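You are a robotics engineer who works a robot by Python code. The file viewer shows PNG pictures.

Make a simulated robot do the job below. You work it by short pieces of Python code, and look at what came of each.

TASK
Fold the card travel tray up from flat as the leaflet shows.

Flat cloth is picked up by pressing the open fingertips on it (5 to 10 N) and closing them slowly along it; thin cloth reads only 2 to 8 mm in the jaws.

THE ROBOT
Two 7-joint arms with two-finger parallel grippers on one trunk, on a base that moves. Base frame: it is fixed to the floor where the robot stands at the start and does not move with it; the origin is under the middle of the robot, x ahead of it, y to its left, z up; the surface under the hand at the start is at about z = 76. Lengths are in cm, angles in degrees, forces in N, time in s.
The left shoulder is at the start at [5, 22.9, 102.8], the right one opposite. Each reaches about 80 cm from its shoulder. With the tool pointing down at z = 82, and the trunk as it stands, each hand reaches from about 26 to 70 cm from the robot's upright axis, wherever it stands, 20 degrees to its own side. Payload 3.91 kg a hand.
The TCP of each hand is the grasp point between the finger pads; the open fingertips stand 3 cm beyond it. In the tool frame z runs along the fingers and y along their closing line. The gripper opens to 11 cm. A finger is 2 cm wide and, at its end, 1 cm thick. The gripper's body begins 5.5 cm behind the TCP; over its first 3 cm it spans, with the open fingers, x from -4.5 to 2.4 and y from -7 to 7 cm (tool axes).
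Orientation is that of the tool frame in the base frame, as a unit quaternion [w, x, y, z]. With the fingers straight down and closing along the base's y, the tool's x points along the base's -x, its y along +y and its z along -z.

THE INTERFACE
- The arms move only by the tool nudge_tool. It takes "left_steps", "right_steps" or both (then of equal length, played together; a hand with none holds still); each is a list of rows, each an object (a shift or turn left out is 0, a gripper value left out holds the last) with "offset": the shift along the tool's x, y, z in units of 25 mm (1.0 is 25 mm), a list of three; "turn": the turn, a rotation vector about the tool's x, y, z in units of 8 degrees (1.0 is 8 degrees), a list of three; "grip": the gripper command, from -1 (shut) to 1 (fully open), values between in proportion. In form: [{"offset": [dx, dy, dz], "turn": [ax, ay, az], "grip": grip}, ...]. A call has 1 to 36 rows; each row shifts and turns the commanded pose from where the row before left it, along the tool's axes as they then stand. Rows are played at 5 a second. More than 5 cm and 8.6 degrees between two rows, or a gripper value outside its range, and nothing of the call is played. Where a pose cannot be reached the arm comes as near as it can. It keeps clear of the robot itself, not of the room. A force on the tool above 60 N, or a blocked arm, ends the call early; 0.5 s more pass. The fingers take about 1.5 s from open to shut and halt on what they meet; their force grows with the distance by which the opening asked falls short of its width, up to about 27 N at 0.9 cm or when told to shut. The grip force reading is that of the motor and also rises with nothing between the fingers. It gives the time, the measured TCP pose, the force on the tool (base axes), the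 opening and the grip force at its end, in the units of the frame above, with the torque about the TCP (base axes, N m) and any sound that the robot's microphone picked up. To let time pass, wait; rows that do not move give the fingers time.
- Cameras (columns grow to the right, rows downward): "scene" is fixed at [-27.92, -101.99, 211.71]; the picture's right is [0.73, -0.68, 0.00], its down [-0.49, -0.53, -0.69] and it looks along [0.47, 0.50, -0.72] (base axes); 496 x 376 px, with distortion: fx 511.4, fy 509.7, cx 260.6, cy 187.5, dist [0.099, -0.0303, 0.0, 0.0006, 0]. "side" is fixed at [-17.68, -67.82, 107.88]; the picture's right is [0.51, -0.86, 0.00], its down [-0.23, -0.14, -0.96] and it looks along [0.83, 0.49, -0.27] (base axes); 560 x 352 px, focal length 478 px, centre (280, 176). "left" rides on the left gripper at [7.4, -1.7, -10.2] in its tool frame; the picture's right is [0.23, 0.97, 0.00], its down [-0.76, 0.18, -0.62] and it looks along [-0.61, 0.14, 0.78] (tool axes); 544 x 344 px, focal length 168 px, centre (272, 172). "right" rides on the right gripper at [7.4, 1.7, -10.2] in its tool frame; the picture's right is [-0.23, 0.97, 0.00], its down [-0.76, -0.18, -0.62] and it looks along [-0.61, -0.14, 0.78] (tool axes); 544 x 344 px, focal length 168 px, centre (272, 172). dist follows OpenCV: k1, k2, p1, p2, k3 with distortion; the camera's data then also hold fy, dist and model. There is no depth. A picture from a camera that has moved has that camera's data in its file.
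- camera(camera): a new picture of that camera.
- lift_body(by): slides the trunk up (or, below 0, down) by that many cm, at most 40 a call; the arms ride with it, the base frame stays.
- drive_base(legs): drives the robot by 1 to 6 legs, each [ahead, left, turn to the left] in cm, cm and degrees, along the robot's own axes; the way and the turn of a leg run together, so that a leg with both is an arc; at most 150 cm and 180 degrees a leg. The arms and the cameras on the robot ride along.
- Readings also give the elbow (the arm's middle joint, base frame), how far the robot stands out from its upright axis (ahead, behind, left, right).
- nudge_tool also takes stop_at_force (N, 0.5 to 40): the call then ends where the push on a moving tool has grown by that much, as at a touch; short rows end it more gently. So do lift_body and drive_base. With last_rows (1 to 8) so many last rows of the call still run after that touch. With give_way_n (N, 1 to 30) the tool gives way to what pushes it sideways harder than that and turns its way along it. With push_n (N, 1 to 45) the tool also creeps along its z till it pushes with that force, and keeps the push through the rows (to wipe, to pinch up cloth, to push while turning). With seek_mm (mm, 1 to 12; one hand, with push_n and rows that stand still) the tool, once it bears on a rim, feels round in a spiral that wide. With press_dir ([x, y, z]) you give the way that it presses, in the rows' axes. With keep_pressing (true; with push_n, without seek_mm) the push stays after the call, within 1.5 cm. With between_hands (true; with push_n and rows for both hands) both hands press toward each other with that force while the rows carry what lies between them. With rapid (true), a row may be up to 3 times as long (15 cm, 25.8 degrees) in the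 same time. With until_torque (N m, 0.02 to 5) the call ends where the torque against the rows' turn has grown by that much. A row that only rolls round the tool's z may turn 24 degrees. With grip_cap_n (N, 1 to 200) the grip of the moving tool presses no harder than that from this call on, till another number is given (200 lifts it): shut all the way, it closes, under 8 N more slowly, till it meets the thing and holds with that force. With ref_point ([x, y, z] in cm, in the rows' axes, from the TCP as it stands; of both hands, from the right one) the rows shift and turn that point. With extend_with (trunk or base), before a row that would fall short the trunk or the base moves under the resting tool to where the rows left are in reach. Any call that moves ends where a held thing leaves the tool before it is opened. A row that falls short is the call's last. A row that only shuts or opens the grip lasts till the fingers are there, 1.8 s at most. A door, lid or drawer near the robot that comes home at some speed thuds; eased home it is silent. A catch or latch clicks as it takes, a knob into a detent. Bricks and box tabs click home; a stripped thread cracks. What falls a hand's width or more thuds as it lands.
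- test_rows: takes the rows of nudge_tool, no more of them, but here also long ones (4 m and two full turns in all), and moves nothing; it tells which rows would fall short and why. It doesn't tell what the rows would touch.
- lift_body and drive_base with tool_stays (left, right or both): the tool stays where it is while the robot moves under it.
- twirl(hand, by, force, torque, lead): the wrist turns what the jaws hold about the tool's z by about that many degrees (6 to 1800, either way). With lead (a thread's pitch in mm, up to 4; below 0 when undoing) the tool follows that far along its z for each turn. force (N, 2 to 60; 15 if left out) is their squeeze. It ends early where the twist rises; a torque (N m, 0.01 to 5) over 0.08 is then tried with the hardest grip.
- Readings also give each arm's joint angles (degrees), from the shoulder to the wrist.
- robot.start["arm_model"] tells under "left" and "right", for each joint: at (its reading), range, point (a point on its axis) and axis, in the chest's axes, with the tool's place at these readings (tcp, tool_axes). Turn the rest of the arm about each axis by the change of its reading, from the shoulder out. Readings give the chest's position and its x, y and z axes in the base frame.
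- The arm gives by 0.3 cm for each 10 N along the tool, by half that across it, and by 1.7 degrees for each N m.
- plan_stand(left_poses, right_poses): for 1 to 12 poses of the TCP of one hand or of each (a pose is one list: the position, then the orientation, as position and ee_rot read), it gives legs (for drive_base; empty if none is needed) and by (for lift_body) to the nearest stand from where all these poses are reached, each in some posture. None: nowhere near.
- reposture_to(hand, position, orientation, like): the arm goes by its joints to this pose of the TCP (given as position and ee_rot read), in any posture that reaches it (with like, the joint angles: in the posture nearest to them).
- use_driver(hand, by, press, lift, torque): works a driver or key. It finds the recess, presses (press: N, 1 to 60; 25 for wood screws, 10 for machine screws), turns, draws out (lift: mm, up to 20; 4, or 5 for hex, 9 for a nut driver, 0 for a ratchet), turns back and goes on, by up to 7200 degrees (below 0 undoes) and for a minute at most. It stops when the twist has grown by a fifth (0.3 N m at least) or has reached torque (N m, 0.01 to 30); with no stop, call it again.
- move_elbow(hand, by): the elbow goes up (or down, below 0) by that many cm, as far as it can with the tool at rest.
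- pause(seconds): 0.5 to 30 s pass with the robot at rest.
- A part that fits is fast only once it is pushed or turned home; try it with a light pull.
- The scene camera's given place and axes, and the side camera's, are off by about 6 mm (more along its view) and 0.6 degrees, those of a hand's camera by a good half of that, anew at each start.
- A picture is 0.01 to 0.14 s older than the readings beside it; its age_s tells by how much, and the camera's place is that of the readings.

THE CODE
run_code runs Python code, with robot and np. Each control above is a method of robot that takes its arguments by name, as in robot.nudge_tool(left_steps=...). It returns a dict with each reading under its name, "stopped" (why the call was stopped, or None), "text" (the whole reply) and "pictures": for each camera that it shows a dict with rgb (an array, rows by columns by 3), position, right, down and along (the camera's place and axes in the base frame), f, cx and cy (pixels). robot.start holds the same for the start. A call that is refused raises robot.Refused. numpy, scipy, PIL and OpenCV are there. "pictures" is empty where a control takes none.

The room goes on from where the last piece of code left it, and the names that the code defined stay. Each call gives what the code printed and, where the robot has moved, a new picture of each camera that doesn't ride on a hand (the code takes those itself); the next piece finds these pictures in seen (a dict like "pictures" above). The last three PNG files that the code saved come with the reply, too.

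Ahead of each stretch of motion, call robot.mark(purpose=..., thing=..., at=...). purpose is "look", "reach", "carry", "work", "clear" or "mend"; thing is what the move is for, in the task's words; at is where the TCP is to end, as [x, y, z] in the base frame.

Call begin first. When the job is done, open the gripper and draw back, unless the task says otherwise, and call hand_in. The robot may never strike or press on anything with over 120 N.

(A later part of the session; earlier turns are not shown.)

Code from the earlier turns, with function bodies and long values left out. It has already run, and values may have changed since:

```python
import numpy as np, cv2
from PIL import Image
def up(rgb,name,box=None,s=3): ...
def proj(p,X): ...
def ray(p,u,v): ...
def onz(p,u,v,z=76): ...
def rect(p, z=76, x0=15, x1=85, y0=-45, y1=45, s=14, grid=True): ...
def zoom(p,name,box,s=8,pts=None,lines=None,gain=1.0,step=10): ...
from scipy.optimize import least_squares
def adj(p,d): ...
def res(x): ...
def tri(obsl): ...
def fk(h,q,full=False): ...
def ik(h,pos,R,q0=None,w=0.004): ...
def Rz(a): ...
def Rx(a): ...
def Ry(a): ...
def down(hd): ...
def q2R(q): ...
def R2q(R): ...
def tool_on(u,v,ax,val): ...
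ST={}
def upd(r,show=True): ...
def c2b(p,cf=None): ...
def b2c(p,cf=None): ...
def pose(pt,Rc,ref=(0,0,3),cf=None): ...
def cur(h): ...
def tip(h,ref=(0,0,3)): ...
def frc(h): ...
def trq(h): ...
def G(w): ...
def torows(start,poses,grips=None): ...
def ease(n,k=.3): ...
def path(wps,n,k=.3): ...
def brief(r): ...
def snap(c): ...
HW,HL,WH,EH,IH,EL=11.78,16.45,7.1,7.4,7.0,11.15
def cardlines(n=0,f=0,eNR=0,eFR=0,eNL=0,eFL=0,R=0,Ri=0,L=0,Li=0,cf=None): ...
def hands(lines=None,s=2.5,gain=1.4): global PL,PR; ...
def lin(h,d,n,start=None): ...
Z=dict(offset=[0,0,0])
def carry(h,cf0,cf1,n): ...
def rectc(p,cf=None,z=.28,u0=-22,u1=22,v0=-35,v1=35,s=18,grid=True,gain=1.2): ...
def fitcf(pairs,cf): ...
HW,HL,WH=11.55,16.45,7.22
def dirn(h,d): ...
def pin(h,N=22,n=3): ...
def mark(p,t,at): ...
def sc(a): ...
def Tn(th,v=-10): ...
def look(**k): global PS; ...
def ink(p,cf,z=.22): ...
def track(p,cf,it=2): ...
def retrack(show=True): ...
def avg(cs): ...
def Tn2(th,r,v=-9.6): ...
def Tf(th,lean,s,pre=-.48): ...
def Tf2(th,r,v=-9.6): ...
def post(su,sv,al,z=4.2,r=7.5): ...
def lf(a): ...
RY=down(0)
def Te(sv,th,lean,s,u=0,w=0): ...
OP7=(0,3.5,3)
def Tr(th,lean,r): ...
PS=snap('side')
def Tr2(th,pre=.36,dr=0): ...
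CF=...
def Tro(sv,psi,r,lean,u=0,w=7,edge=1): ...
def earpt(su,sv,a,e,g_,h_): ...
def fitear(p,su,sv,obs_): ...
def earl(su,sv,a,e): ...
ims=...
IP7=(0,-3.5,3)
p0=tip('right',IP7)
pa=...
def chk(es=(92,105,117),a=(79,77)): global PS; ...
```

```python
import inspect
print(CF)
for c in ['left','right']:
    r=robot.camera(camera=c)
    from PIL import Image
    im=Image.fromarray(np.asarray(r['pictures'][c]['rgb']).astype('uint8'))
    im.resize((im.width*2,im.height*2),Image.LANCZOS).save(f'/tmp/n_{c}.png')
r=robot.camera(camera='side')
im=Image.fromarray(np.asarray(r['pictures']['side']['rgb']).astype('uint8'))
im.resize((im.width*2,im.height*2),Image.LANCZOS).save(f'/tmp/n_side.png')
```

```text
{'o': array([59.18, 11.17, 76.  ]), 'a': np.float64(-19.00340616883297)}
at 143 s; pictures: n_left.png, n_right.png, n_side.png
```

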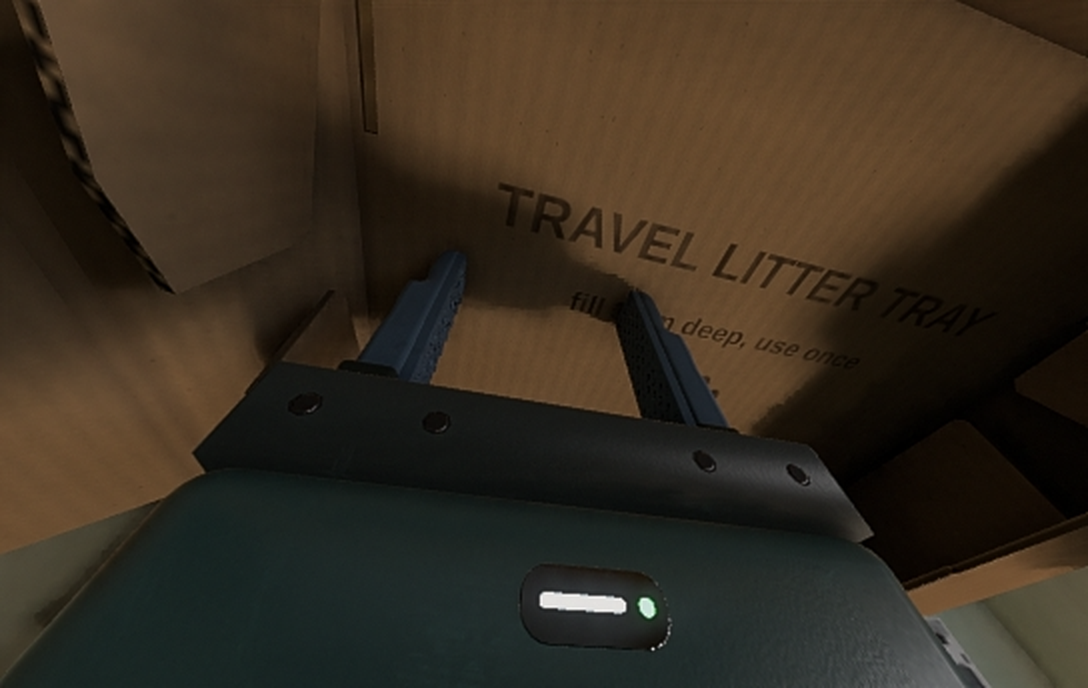

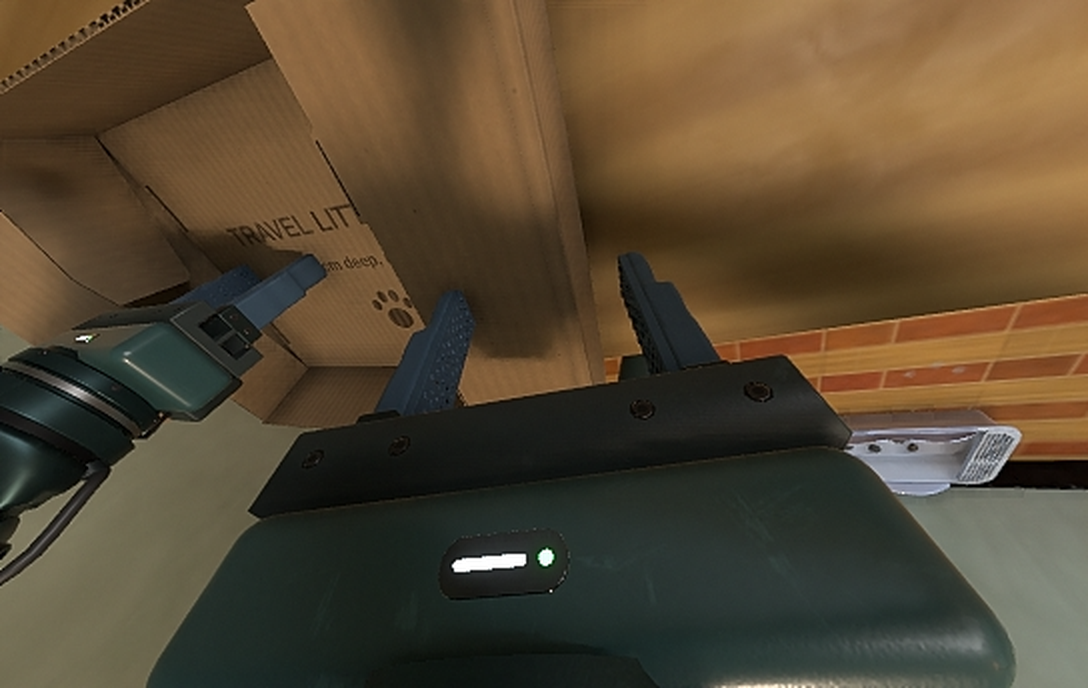

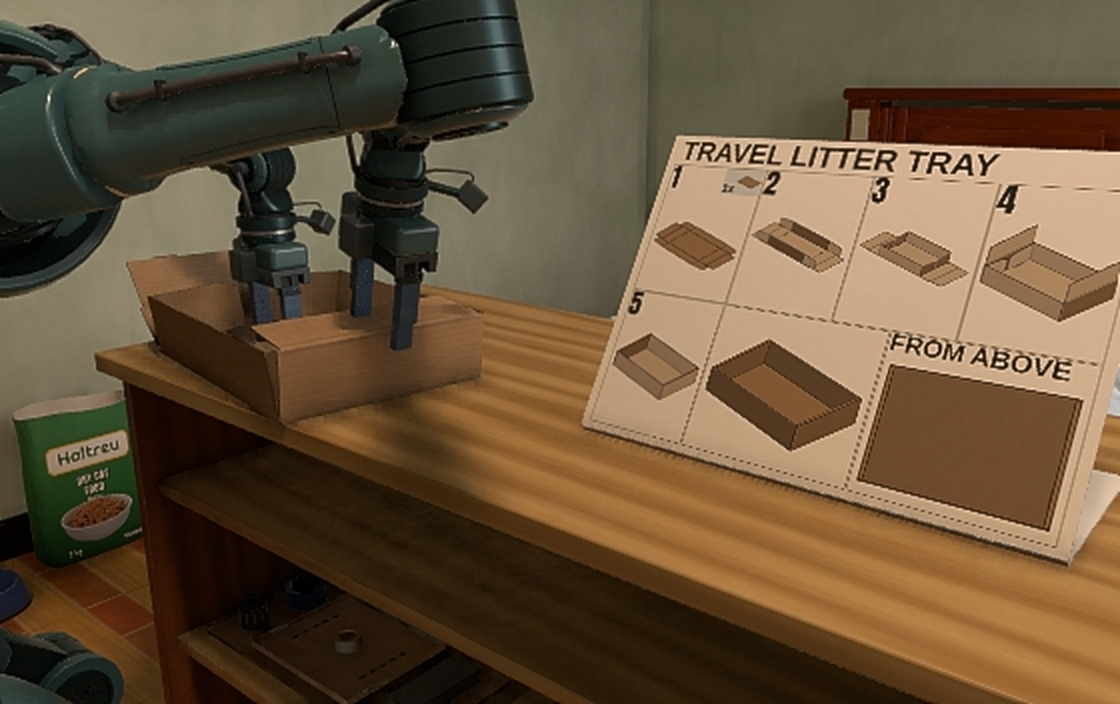

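```python
chk(es=(None,103),a=(83,82))
print(tip('right',IP7),tip('right',OP7),frc('right'))
```

```text
[ -0.09 -12.61   8.11] [ -0.11 -19.4    6.41] [-0.64  1.26  5.9 ]
at 143 s; pictures: r.png, s.png, l.png
```

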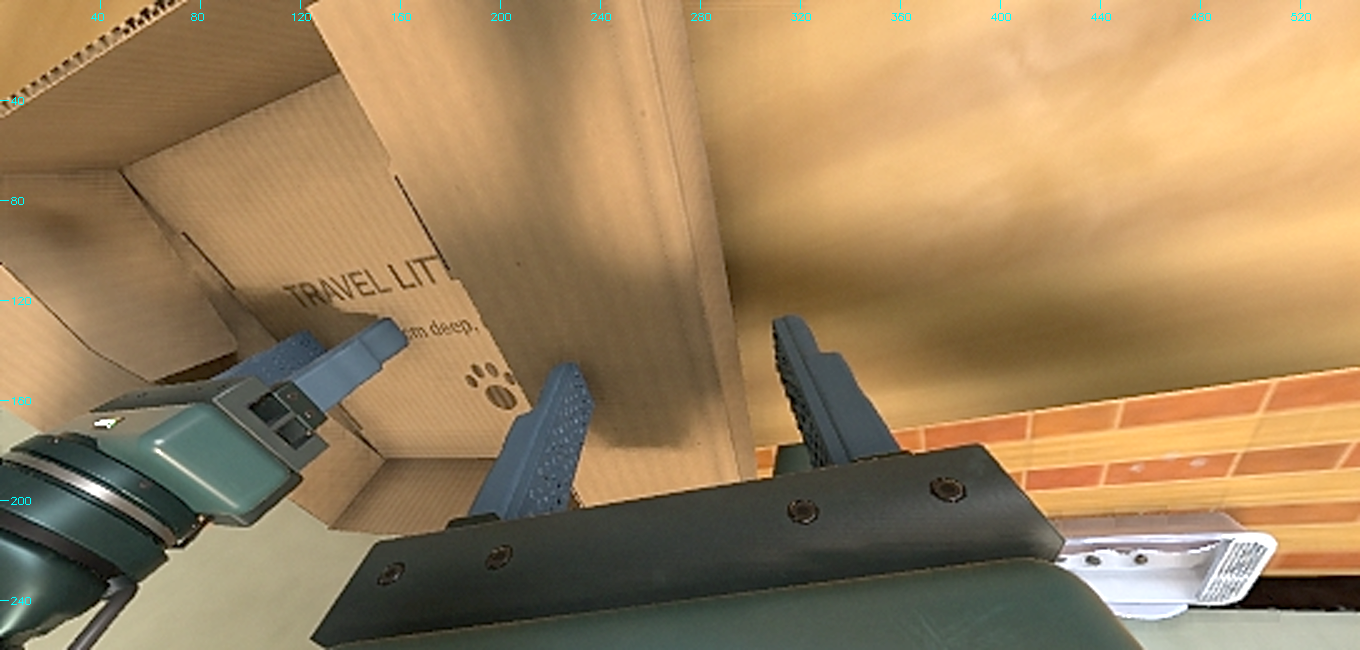

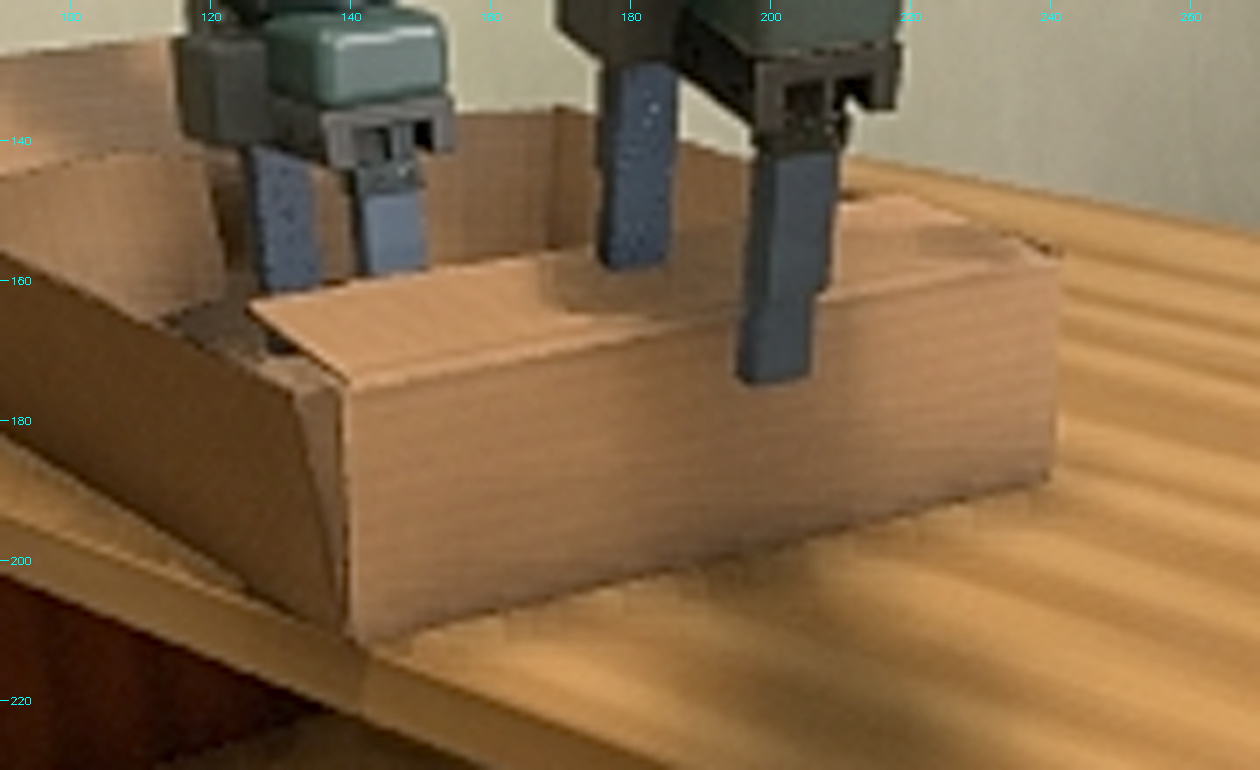

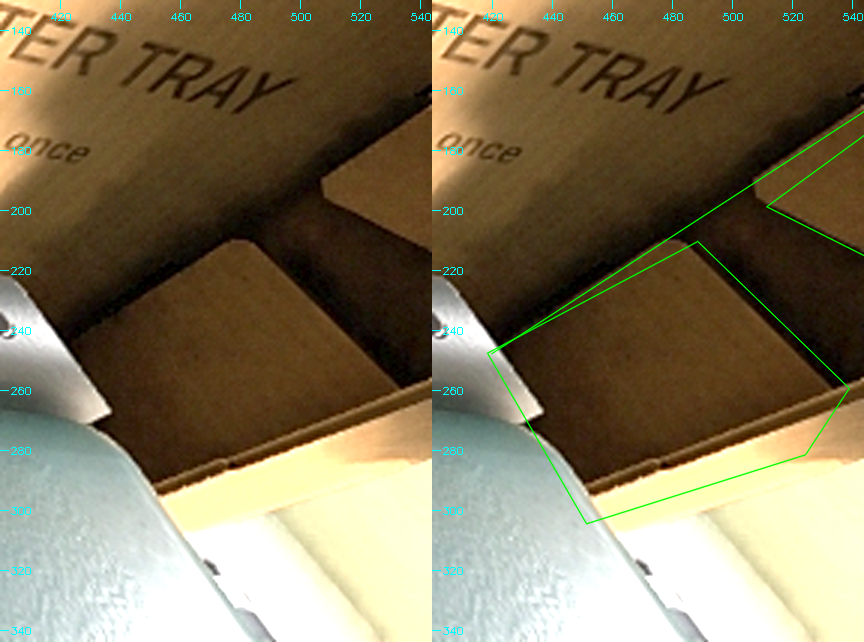

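```python
def rollrows(h,sv,keys,n,start=None,du=0,dv=0):
    # keys: (psi,r,lean,opening); first key = present state
    K=np.array(keys,float); t=np.linspace(0,len(K)-1,n+1)
    P=np.array([np.interp(t,np.arange(len(K)),K[:,j]) for j in range(4)]).T
    # opening in steps >=0.31
    w=[P[0,3]]
    for i in range(1,n+1): w.append(P[i,3] if abs(P[i,3]-w[-1])>=.305 else w[-1])
    poses=[Tro(sv,*P[i,:3],u=du,w=w[i],edge=0) for i in range(n+1)]
    grips={i-1:w[i] for i in range(1,n+1) if w[i]!=w[i-1]}
    return poses,grips,w
keys=[(88,3.85,14,7),(100,3.85,12,6.0),(112,3.9,9,5.05),(124,4.0,6,4.4)]
poses,grips,w=rollrows('right',-1,keys,9)
for (p,R),wi in zip(poses,w): print(b2c(p+R@np.array([0,-wi/2,3])),b2c(p+R@np.array([0,wi/2,3])),round(wi,2))
print(grips)
rows=torows(poses[0],poses[1:],grips)
print(robot.test_rows(right_steps=rows)['text'])
```

```text
[ -0.   -12.62   8.08] [ -0.   -19.41   6.39] 7.0
[ -0.   -12.58   7.82] [  0.   -19.07   6.28] 6.67
[  0.   -12.57   7.54] [  0.   -18.75   6.16] 6.33
[  0.   -12.57   7.27] [ -0.   -18.44   6.03] 6.0
[  0.   -12.58   7.  ] [  0.   -18.16   5.92] 5.68
[ -0.   -12.6    6.73] [  0.   -17.89   5.79] 5.37
[  0.   -12.65   6.45] [ -0.   -17.63   5.66] 5.05
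[ -0.   -12.7    6.18] [ -0.   -17.7    5.47] 5.05
[ -0.   -12.76   5.9 ] [  0.   -17.35   5.34] 4.62
[  0.   -12.85   5.63] [  0.   -17.45   5.15] 4.62
{0: np.float64(6.666666666666667), 1: np.float64(6.333333333333333), 2: np.float64(6.0), 3: np.float64(5.683333333333334), 4: np.float64(5.366666666666667), 5: np.float64(5.05), 7: np.float64(4.616666666666667)}
every row is in reach
at 143 s; pictures: scene, side
```

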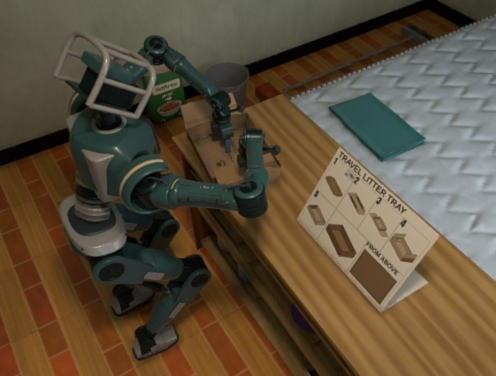

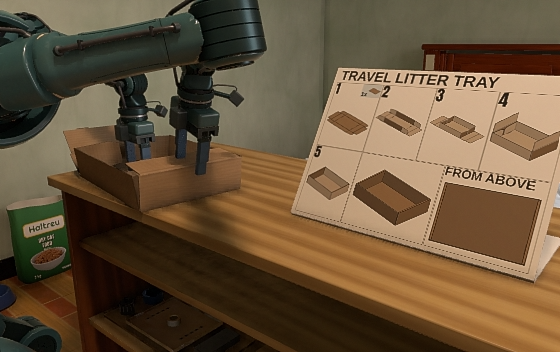

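```python
mark('work','right inner wall',poses[-1][0])
r=brief(robot.nudge_tool(right_steps=rows,stop_at_force=12))
wo=ST['right_opening']; print(tip('right',(0,-wo/2,3)),tip('right',(0,wo/2,3)))
chk(es=(None,95),a=(88,88))
```

```text
clock: 145.1|right joints allow a turn about the tool's z of: [100.0, -240.0]|stops so far: 2, the hardest at 77 N|stopped in row 9 (right hand): the force on the tool changed by as much as was asked; the commanded pose now lies on the row's line, as far along as the tool got stopped: stopped in row 9 (right hand): the force on the tool changed by as much as was asked; the commanded pose now lies on the row's line, as far along as the tool got
  left tip [-0.09  9.15  0.36] F [ 3.18  1.2  18.3 ] T [0.03 0.06 0.  ] open 7.0 elb [-16.  32.  33.] q [ 105   24 -117   99  -80   67   61]
  right tip [ -0.06 -15.08   6.37] F [-0.89  0.43  1.1 ] T [ 0.14  0.   -0.03] open 4.78 elb [-10. -46.  33.] q [ 109   47 -110  115  -78   71   73]
[ -0.05 -12.72   6.73] [ -0.06 -17.45   6.02]
at 145 s; pictures: scene, side, r.png, s.png, l.png
```

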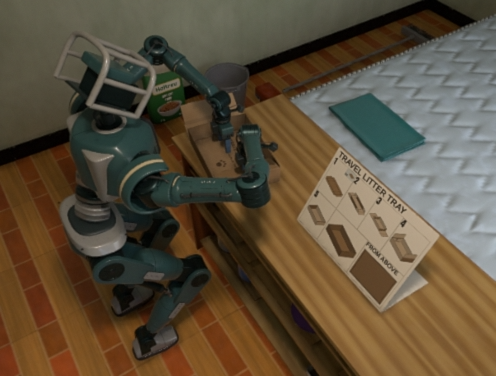

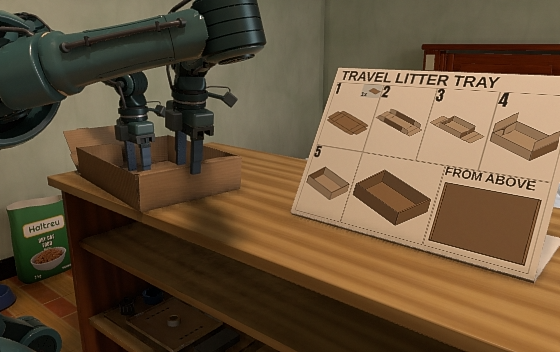

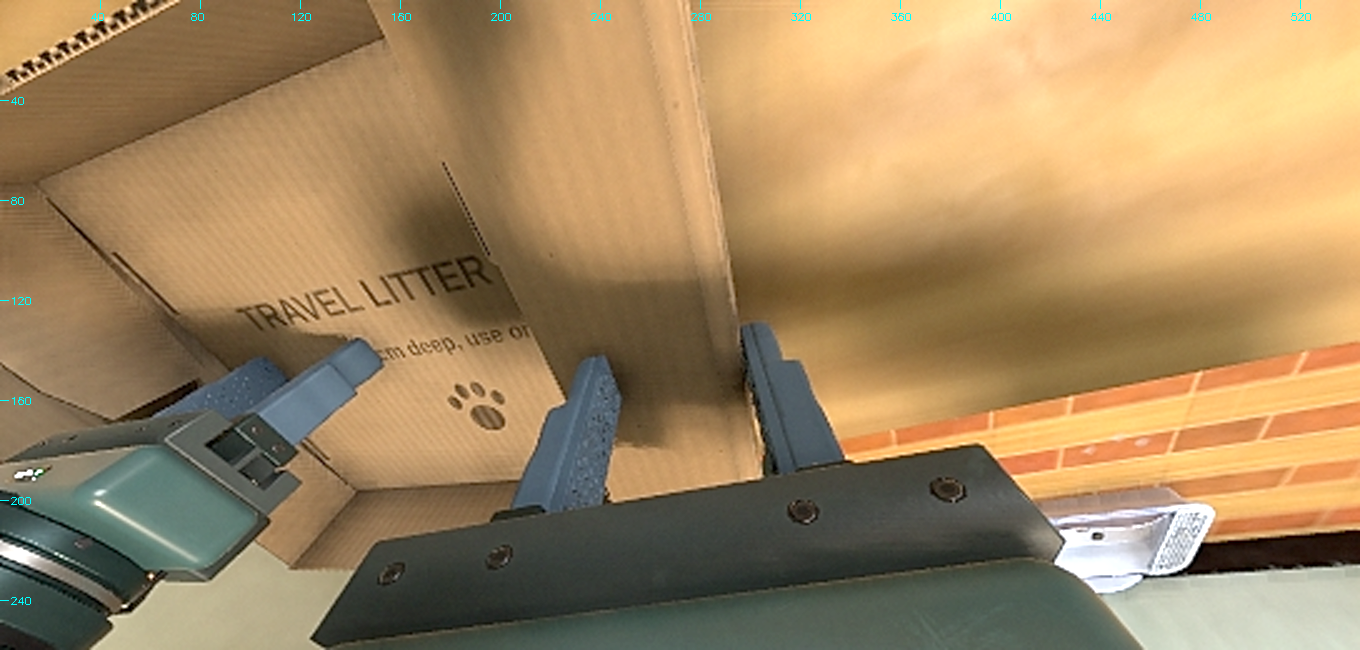

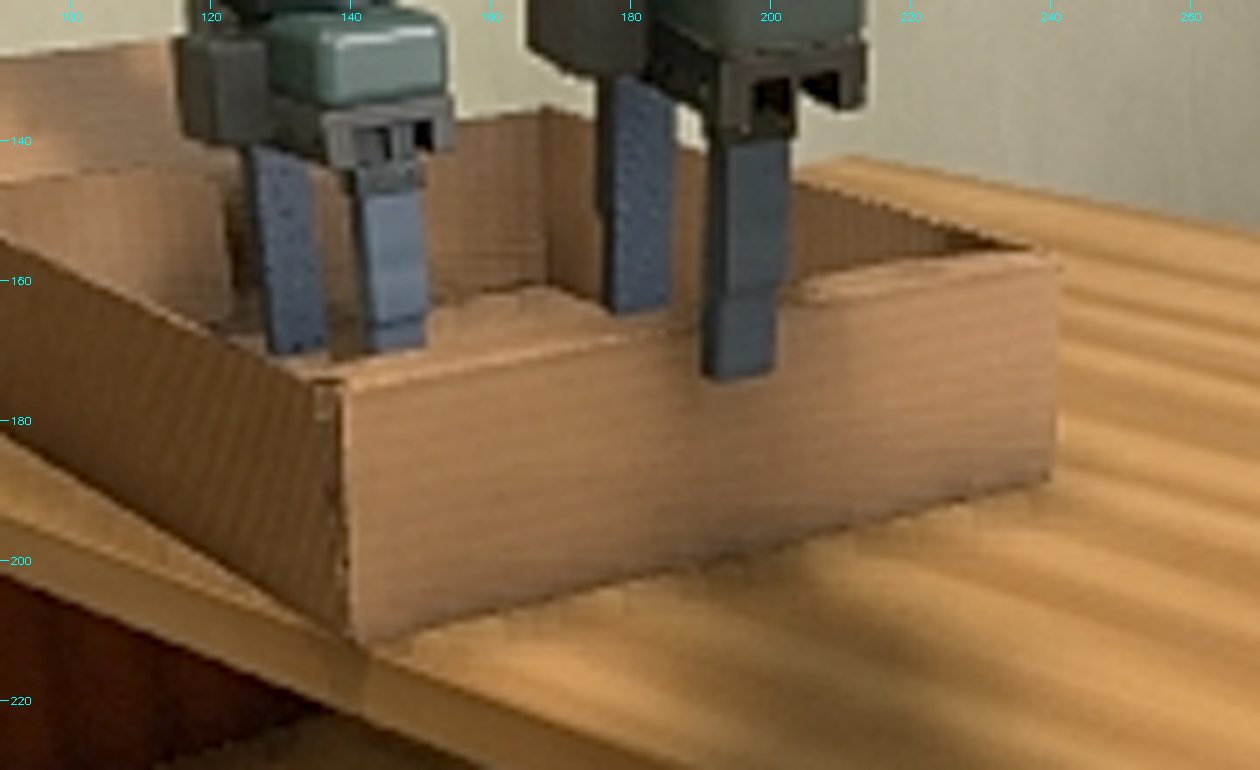

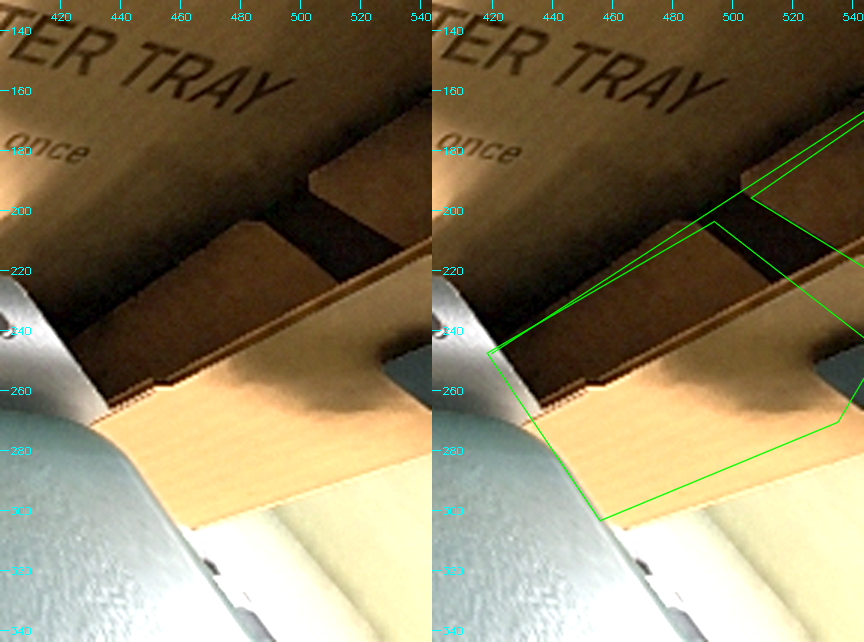

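```python
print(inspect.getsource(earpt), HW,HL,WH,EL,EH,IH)
print(retrack())
for a in(84,88,92):
    print(a,[ (e,np.round(proj(PL,c2b(np.array([earpt(-1,-1,a,e,11,.5)])))[0]).tolist(),np.round(proj(PL,c2b(np.array([earpt(1,-1,a,e,11,.5)])))[0]).tolist()) for e in(85,95,105,115)])
zoom(PL,'l.png',(400,130,544,320),6,gain=4.0,step=10)
L=cardlines(n=89,f=89,eNR=100,eFR=100,eNL=80,eFL=80,R=88,Ri=112,L=38,Li=0)
zoom(PS,'s.png',(50,110,270,230),6,step=10,gain=1.3,lines=L)
zoom(PR,'r.png',(0,0,400,260),3.4,step=20,gain=1.3,lines=L);
```

```text
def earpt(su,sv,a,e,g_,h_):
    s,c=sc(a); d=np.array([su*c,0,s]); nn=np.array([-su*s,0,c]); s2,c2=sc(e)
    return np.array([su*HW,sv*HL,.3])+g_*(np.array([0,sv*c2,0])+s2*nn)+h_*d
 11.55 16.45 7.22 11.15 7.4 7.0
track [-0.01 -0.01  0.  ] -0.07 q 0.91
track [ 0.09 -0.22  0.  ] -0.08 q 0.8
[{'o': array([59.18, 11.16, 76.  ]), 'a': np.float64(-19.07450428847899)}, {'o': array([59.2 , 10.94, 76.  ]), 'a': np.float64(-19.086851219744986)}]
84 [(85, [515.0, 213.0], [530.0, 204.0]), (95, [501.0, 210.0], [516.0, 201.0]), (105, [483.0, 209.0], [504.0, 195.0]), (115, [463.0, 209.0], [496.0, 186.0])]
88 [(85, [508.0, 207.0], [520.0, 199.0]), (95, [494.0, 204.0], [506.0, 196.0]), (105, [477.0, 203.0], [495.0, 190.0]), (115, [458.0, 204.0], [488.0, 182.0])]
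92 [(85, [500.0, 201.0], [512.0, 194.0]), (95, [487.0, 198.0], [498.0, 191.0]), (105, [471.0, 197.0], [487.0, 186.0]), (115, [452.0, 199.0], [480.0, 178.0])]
at 145 s; pictures: l.png, s.png, r.png
```

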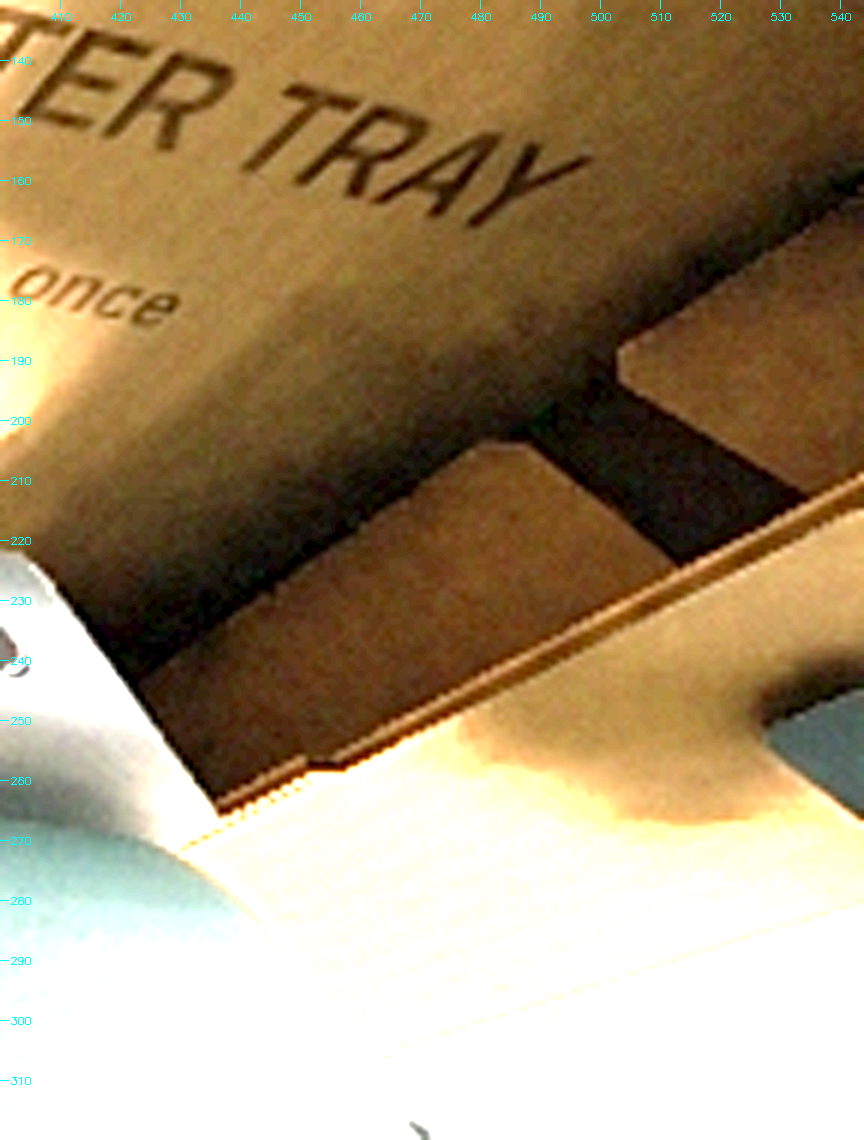

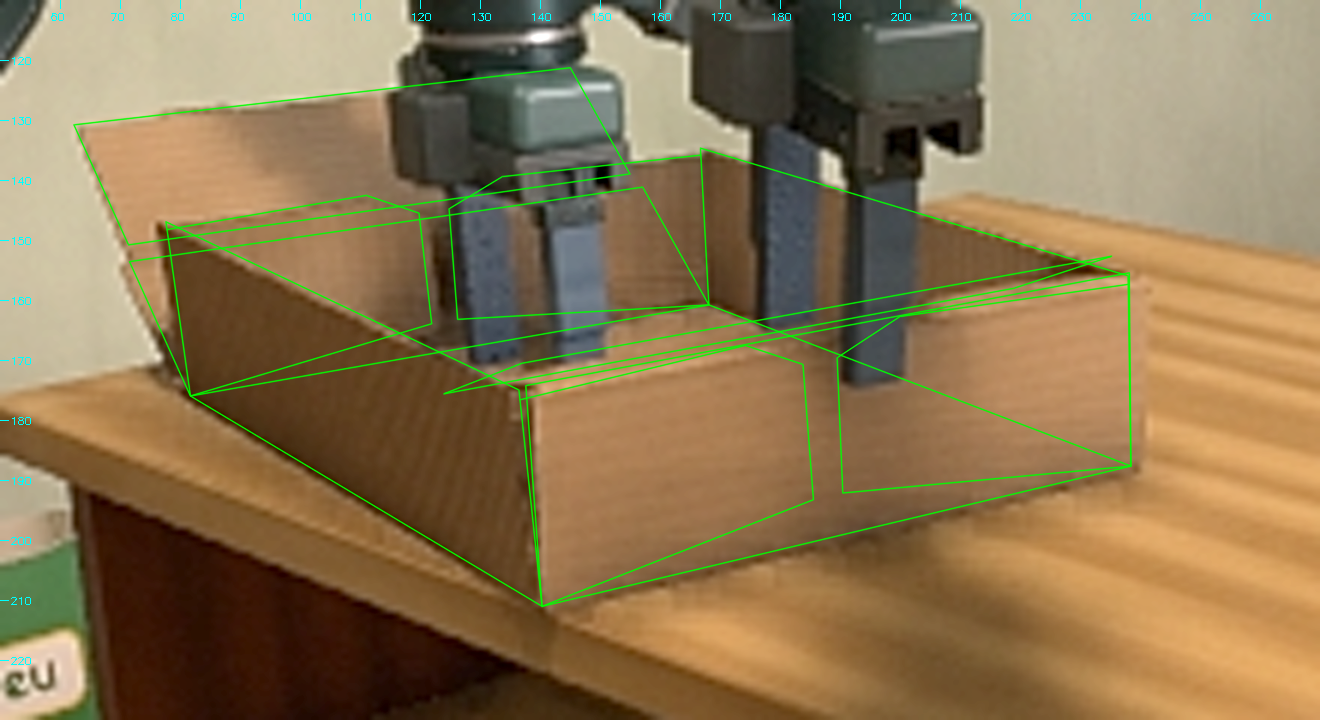

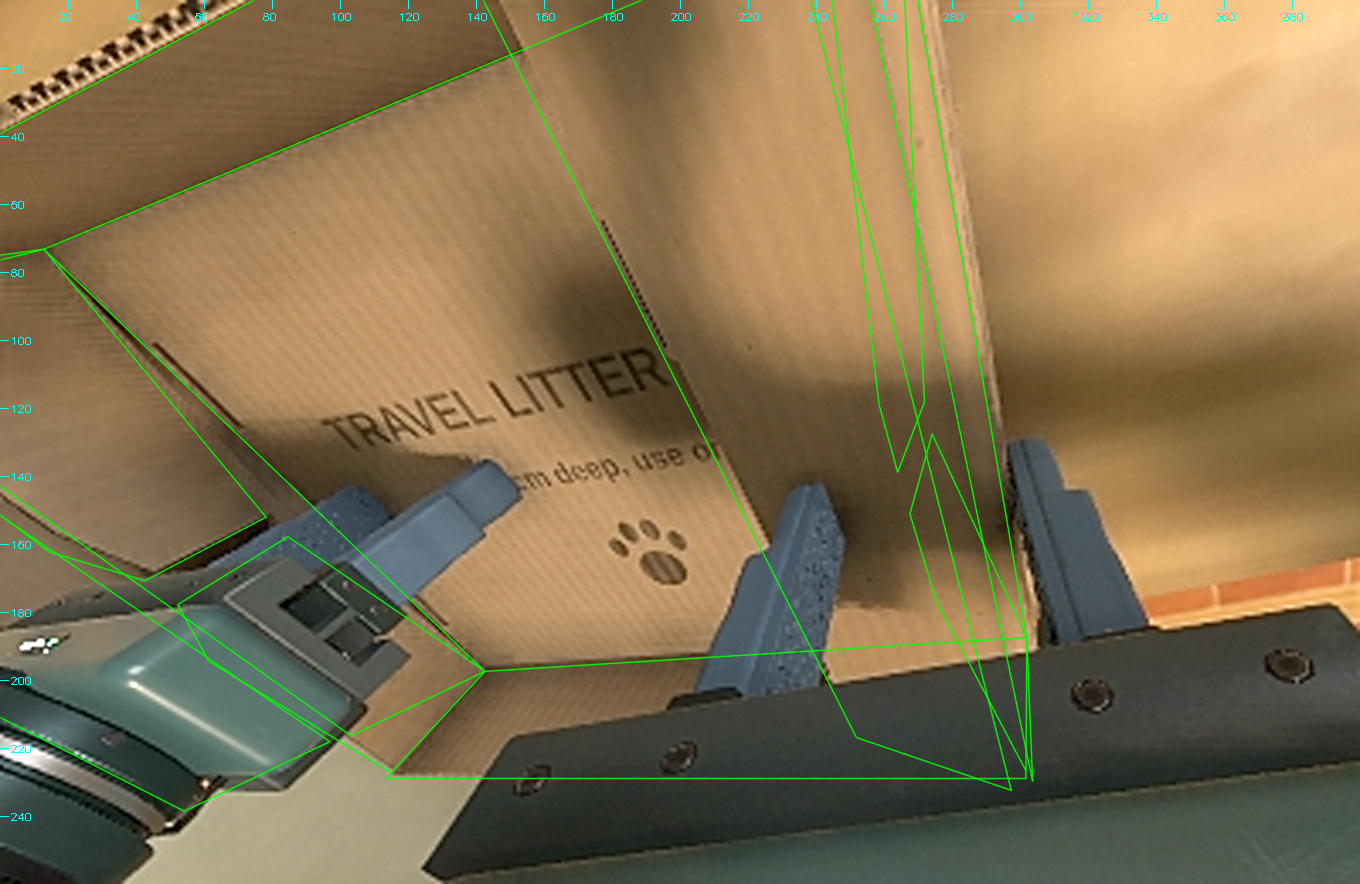

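```python
print({k:v for k,v in ST.items() if 'grip' in k})
p,R=cur('right'); d=np.array([0,.35,-1.4])
mark('work','right inner wall',p+Rz(CF['a'])@d)
rows=lin('right',(0,.3,-.4),2)+lin('right',(0,.05,-1.0),4)
r=brief(robot.nudge_tool(right_steps=rows,stop_at_force=18))
wo=ST['right_opening']; print(tip('right',(0,-wo/2,3)),tip('right',(0,wo/2,3)),{k:v for k,v in ST.items() if 'grip' in k})
def chk2():
    global PS
    hands(); PS=snap('side'); zoom(PS,'s.png',(90,120,270,230),6,step=20,gain=1.2); zoom(PL,'l.png',(400,130,544,320),5,gain=3.5,step=10)
chk2()
```

```text
{}
clock: 146.6|right joints allow a turn about the tool's z of: [100.0, -240.0]|stops so far: 2, the hardest at 77 N stopped: None
  left tip [-0.09  9.15  0.36] F [ 4.74  0.05 18.8 ] T [0.04 0.04 0.04] open 7.0 elb [-16.  32.  33.] q [ 105   24 -117   99  -80   67   61]
  right tip [  0.04 -14.77   5.18] F [-1.39 -0.58  5.5 ] T [0.14 0.07 0.04] open 4.67 elb [-10. -46.  33.] q [ 107   47 -111  115  -80   70   74]
[  0.05 -12.46   5.54] [  0.04 -17.08   4.83] {}
at 147 s; pictures: scene, side, r.png, s.png, l.png
```

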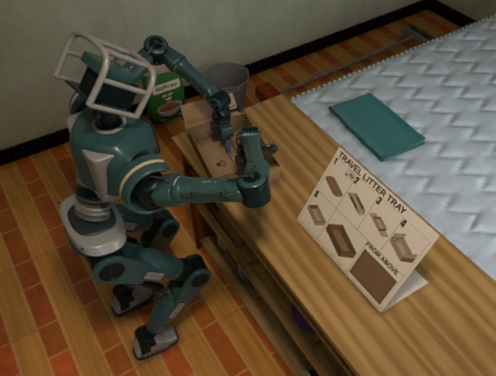

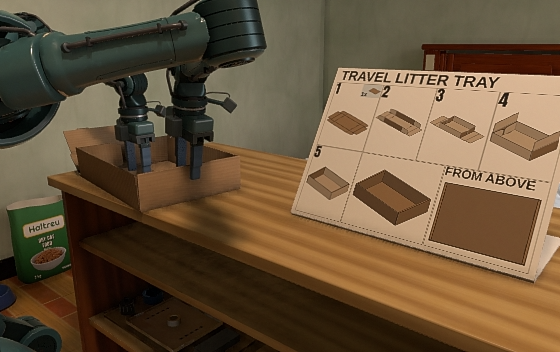

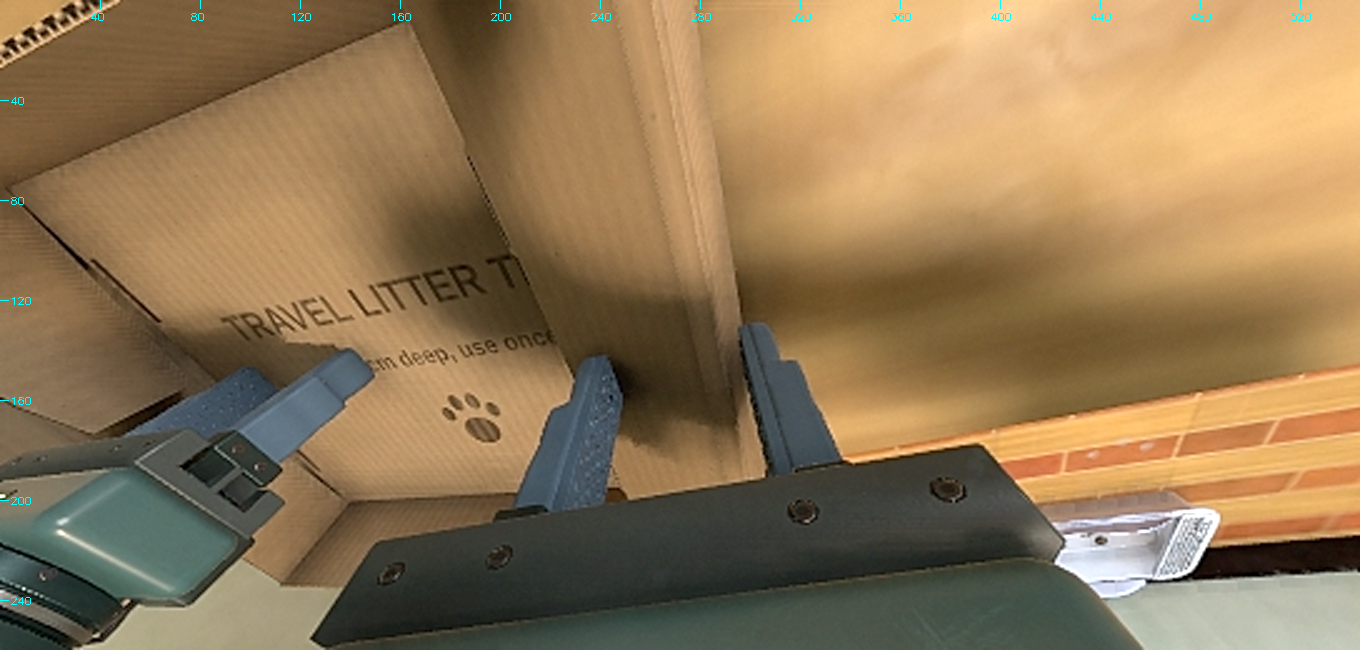

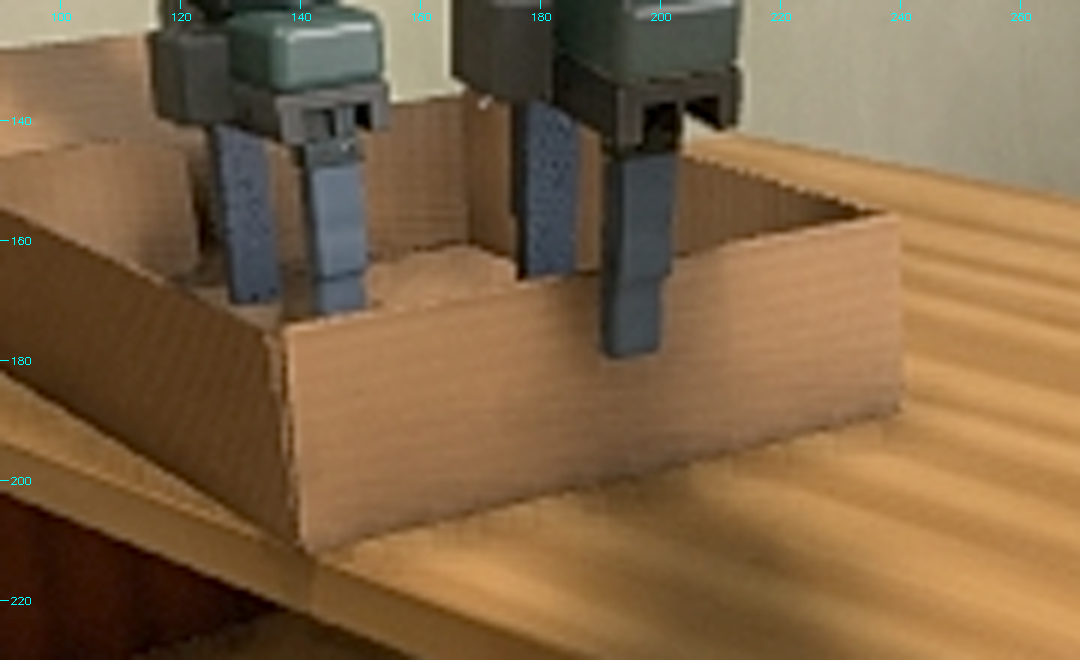

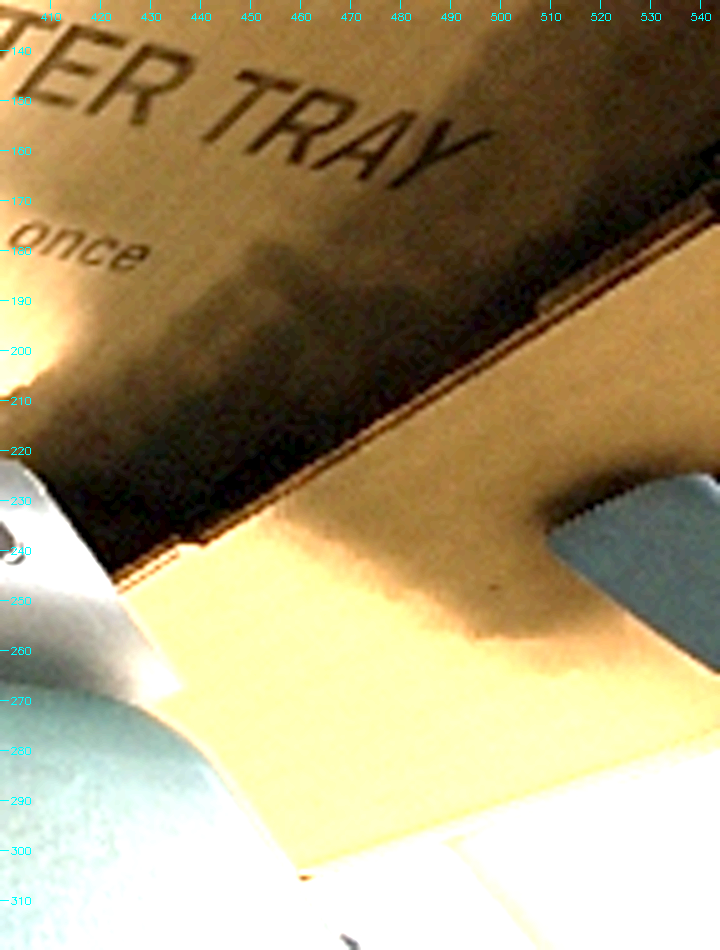

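```python
def Tout(sv,vo,zi,w,lean,u=0):
    R=Rx(-sv*lean)@RY
    return pose((u,sv*vo,zi-w*np.sin(np.radians(lean))),R,(0,-sv*w/2,3))
K=[(17.08,5.54,4.67,8.7),(17.12,4.95,4.35,7.5),(17.15,4.4,4.0,6.2),(17.15,3.9,3.65,5),(17.15,3.45,3.3,3.8),(17.12,3.1,2.95,2.6),(17.1,2.8,2.6,1.5),(17.08,2.55,2.25,.7),(17.05,2.4,1.9,0),(17.05,2.3,1.55,0),(17.02,2.25,1.05,0)]
ps=[Tout(-1,*k) for k in K]
print(b2c(ps[0][0]),b2c(cur('right')[0]),b2c(ps[-1][0]))
grips={i:K[i][2] for i in range(1,len(K)-1)}
rows=torows(ps[0],ps[1:],grips)+[dict(grip=-1.0),Z]
mark('work','right inner wall',ps[-1][0])
r=brief(robot.nudge_tool(right_steps=rows,stop_at_force=25))
print([l for l in r['text'].split('\n') if 'grip' in l])
chk2()
```

```text
[ -0.   -15.23   8.15] [  0.05 -15.22   8.15] [ -0.   -16.5    5.25]
clock: 149.2|right joints allow a turn about the tool's z of: [90.0, -250.0]|stops so far: 2, the hardest at 77 N stopped: None
  left tip [-0.1   9.16  0.36] F [ 3.87 -0.78 18.4 ] T [0.05 0.07 0.06] open 7.0 elb [-16.  32.  33.] q [ 105   24 -117   99  -80   67   61]
  right tip [  0.08 -15.66   2.76] F [ 0.74 11.04 12.1 ] T [ 0.69  0.18 -0.09] open 2.27 elb [ -9. -44.  33.] q [ 106   42 -114  113  -84   72   77]
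[]
at 149 s; pictures: scene, side, r.png, s.png, l.png
```

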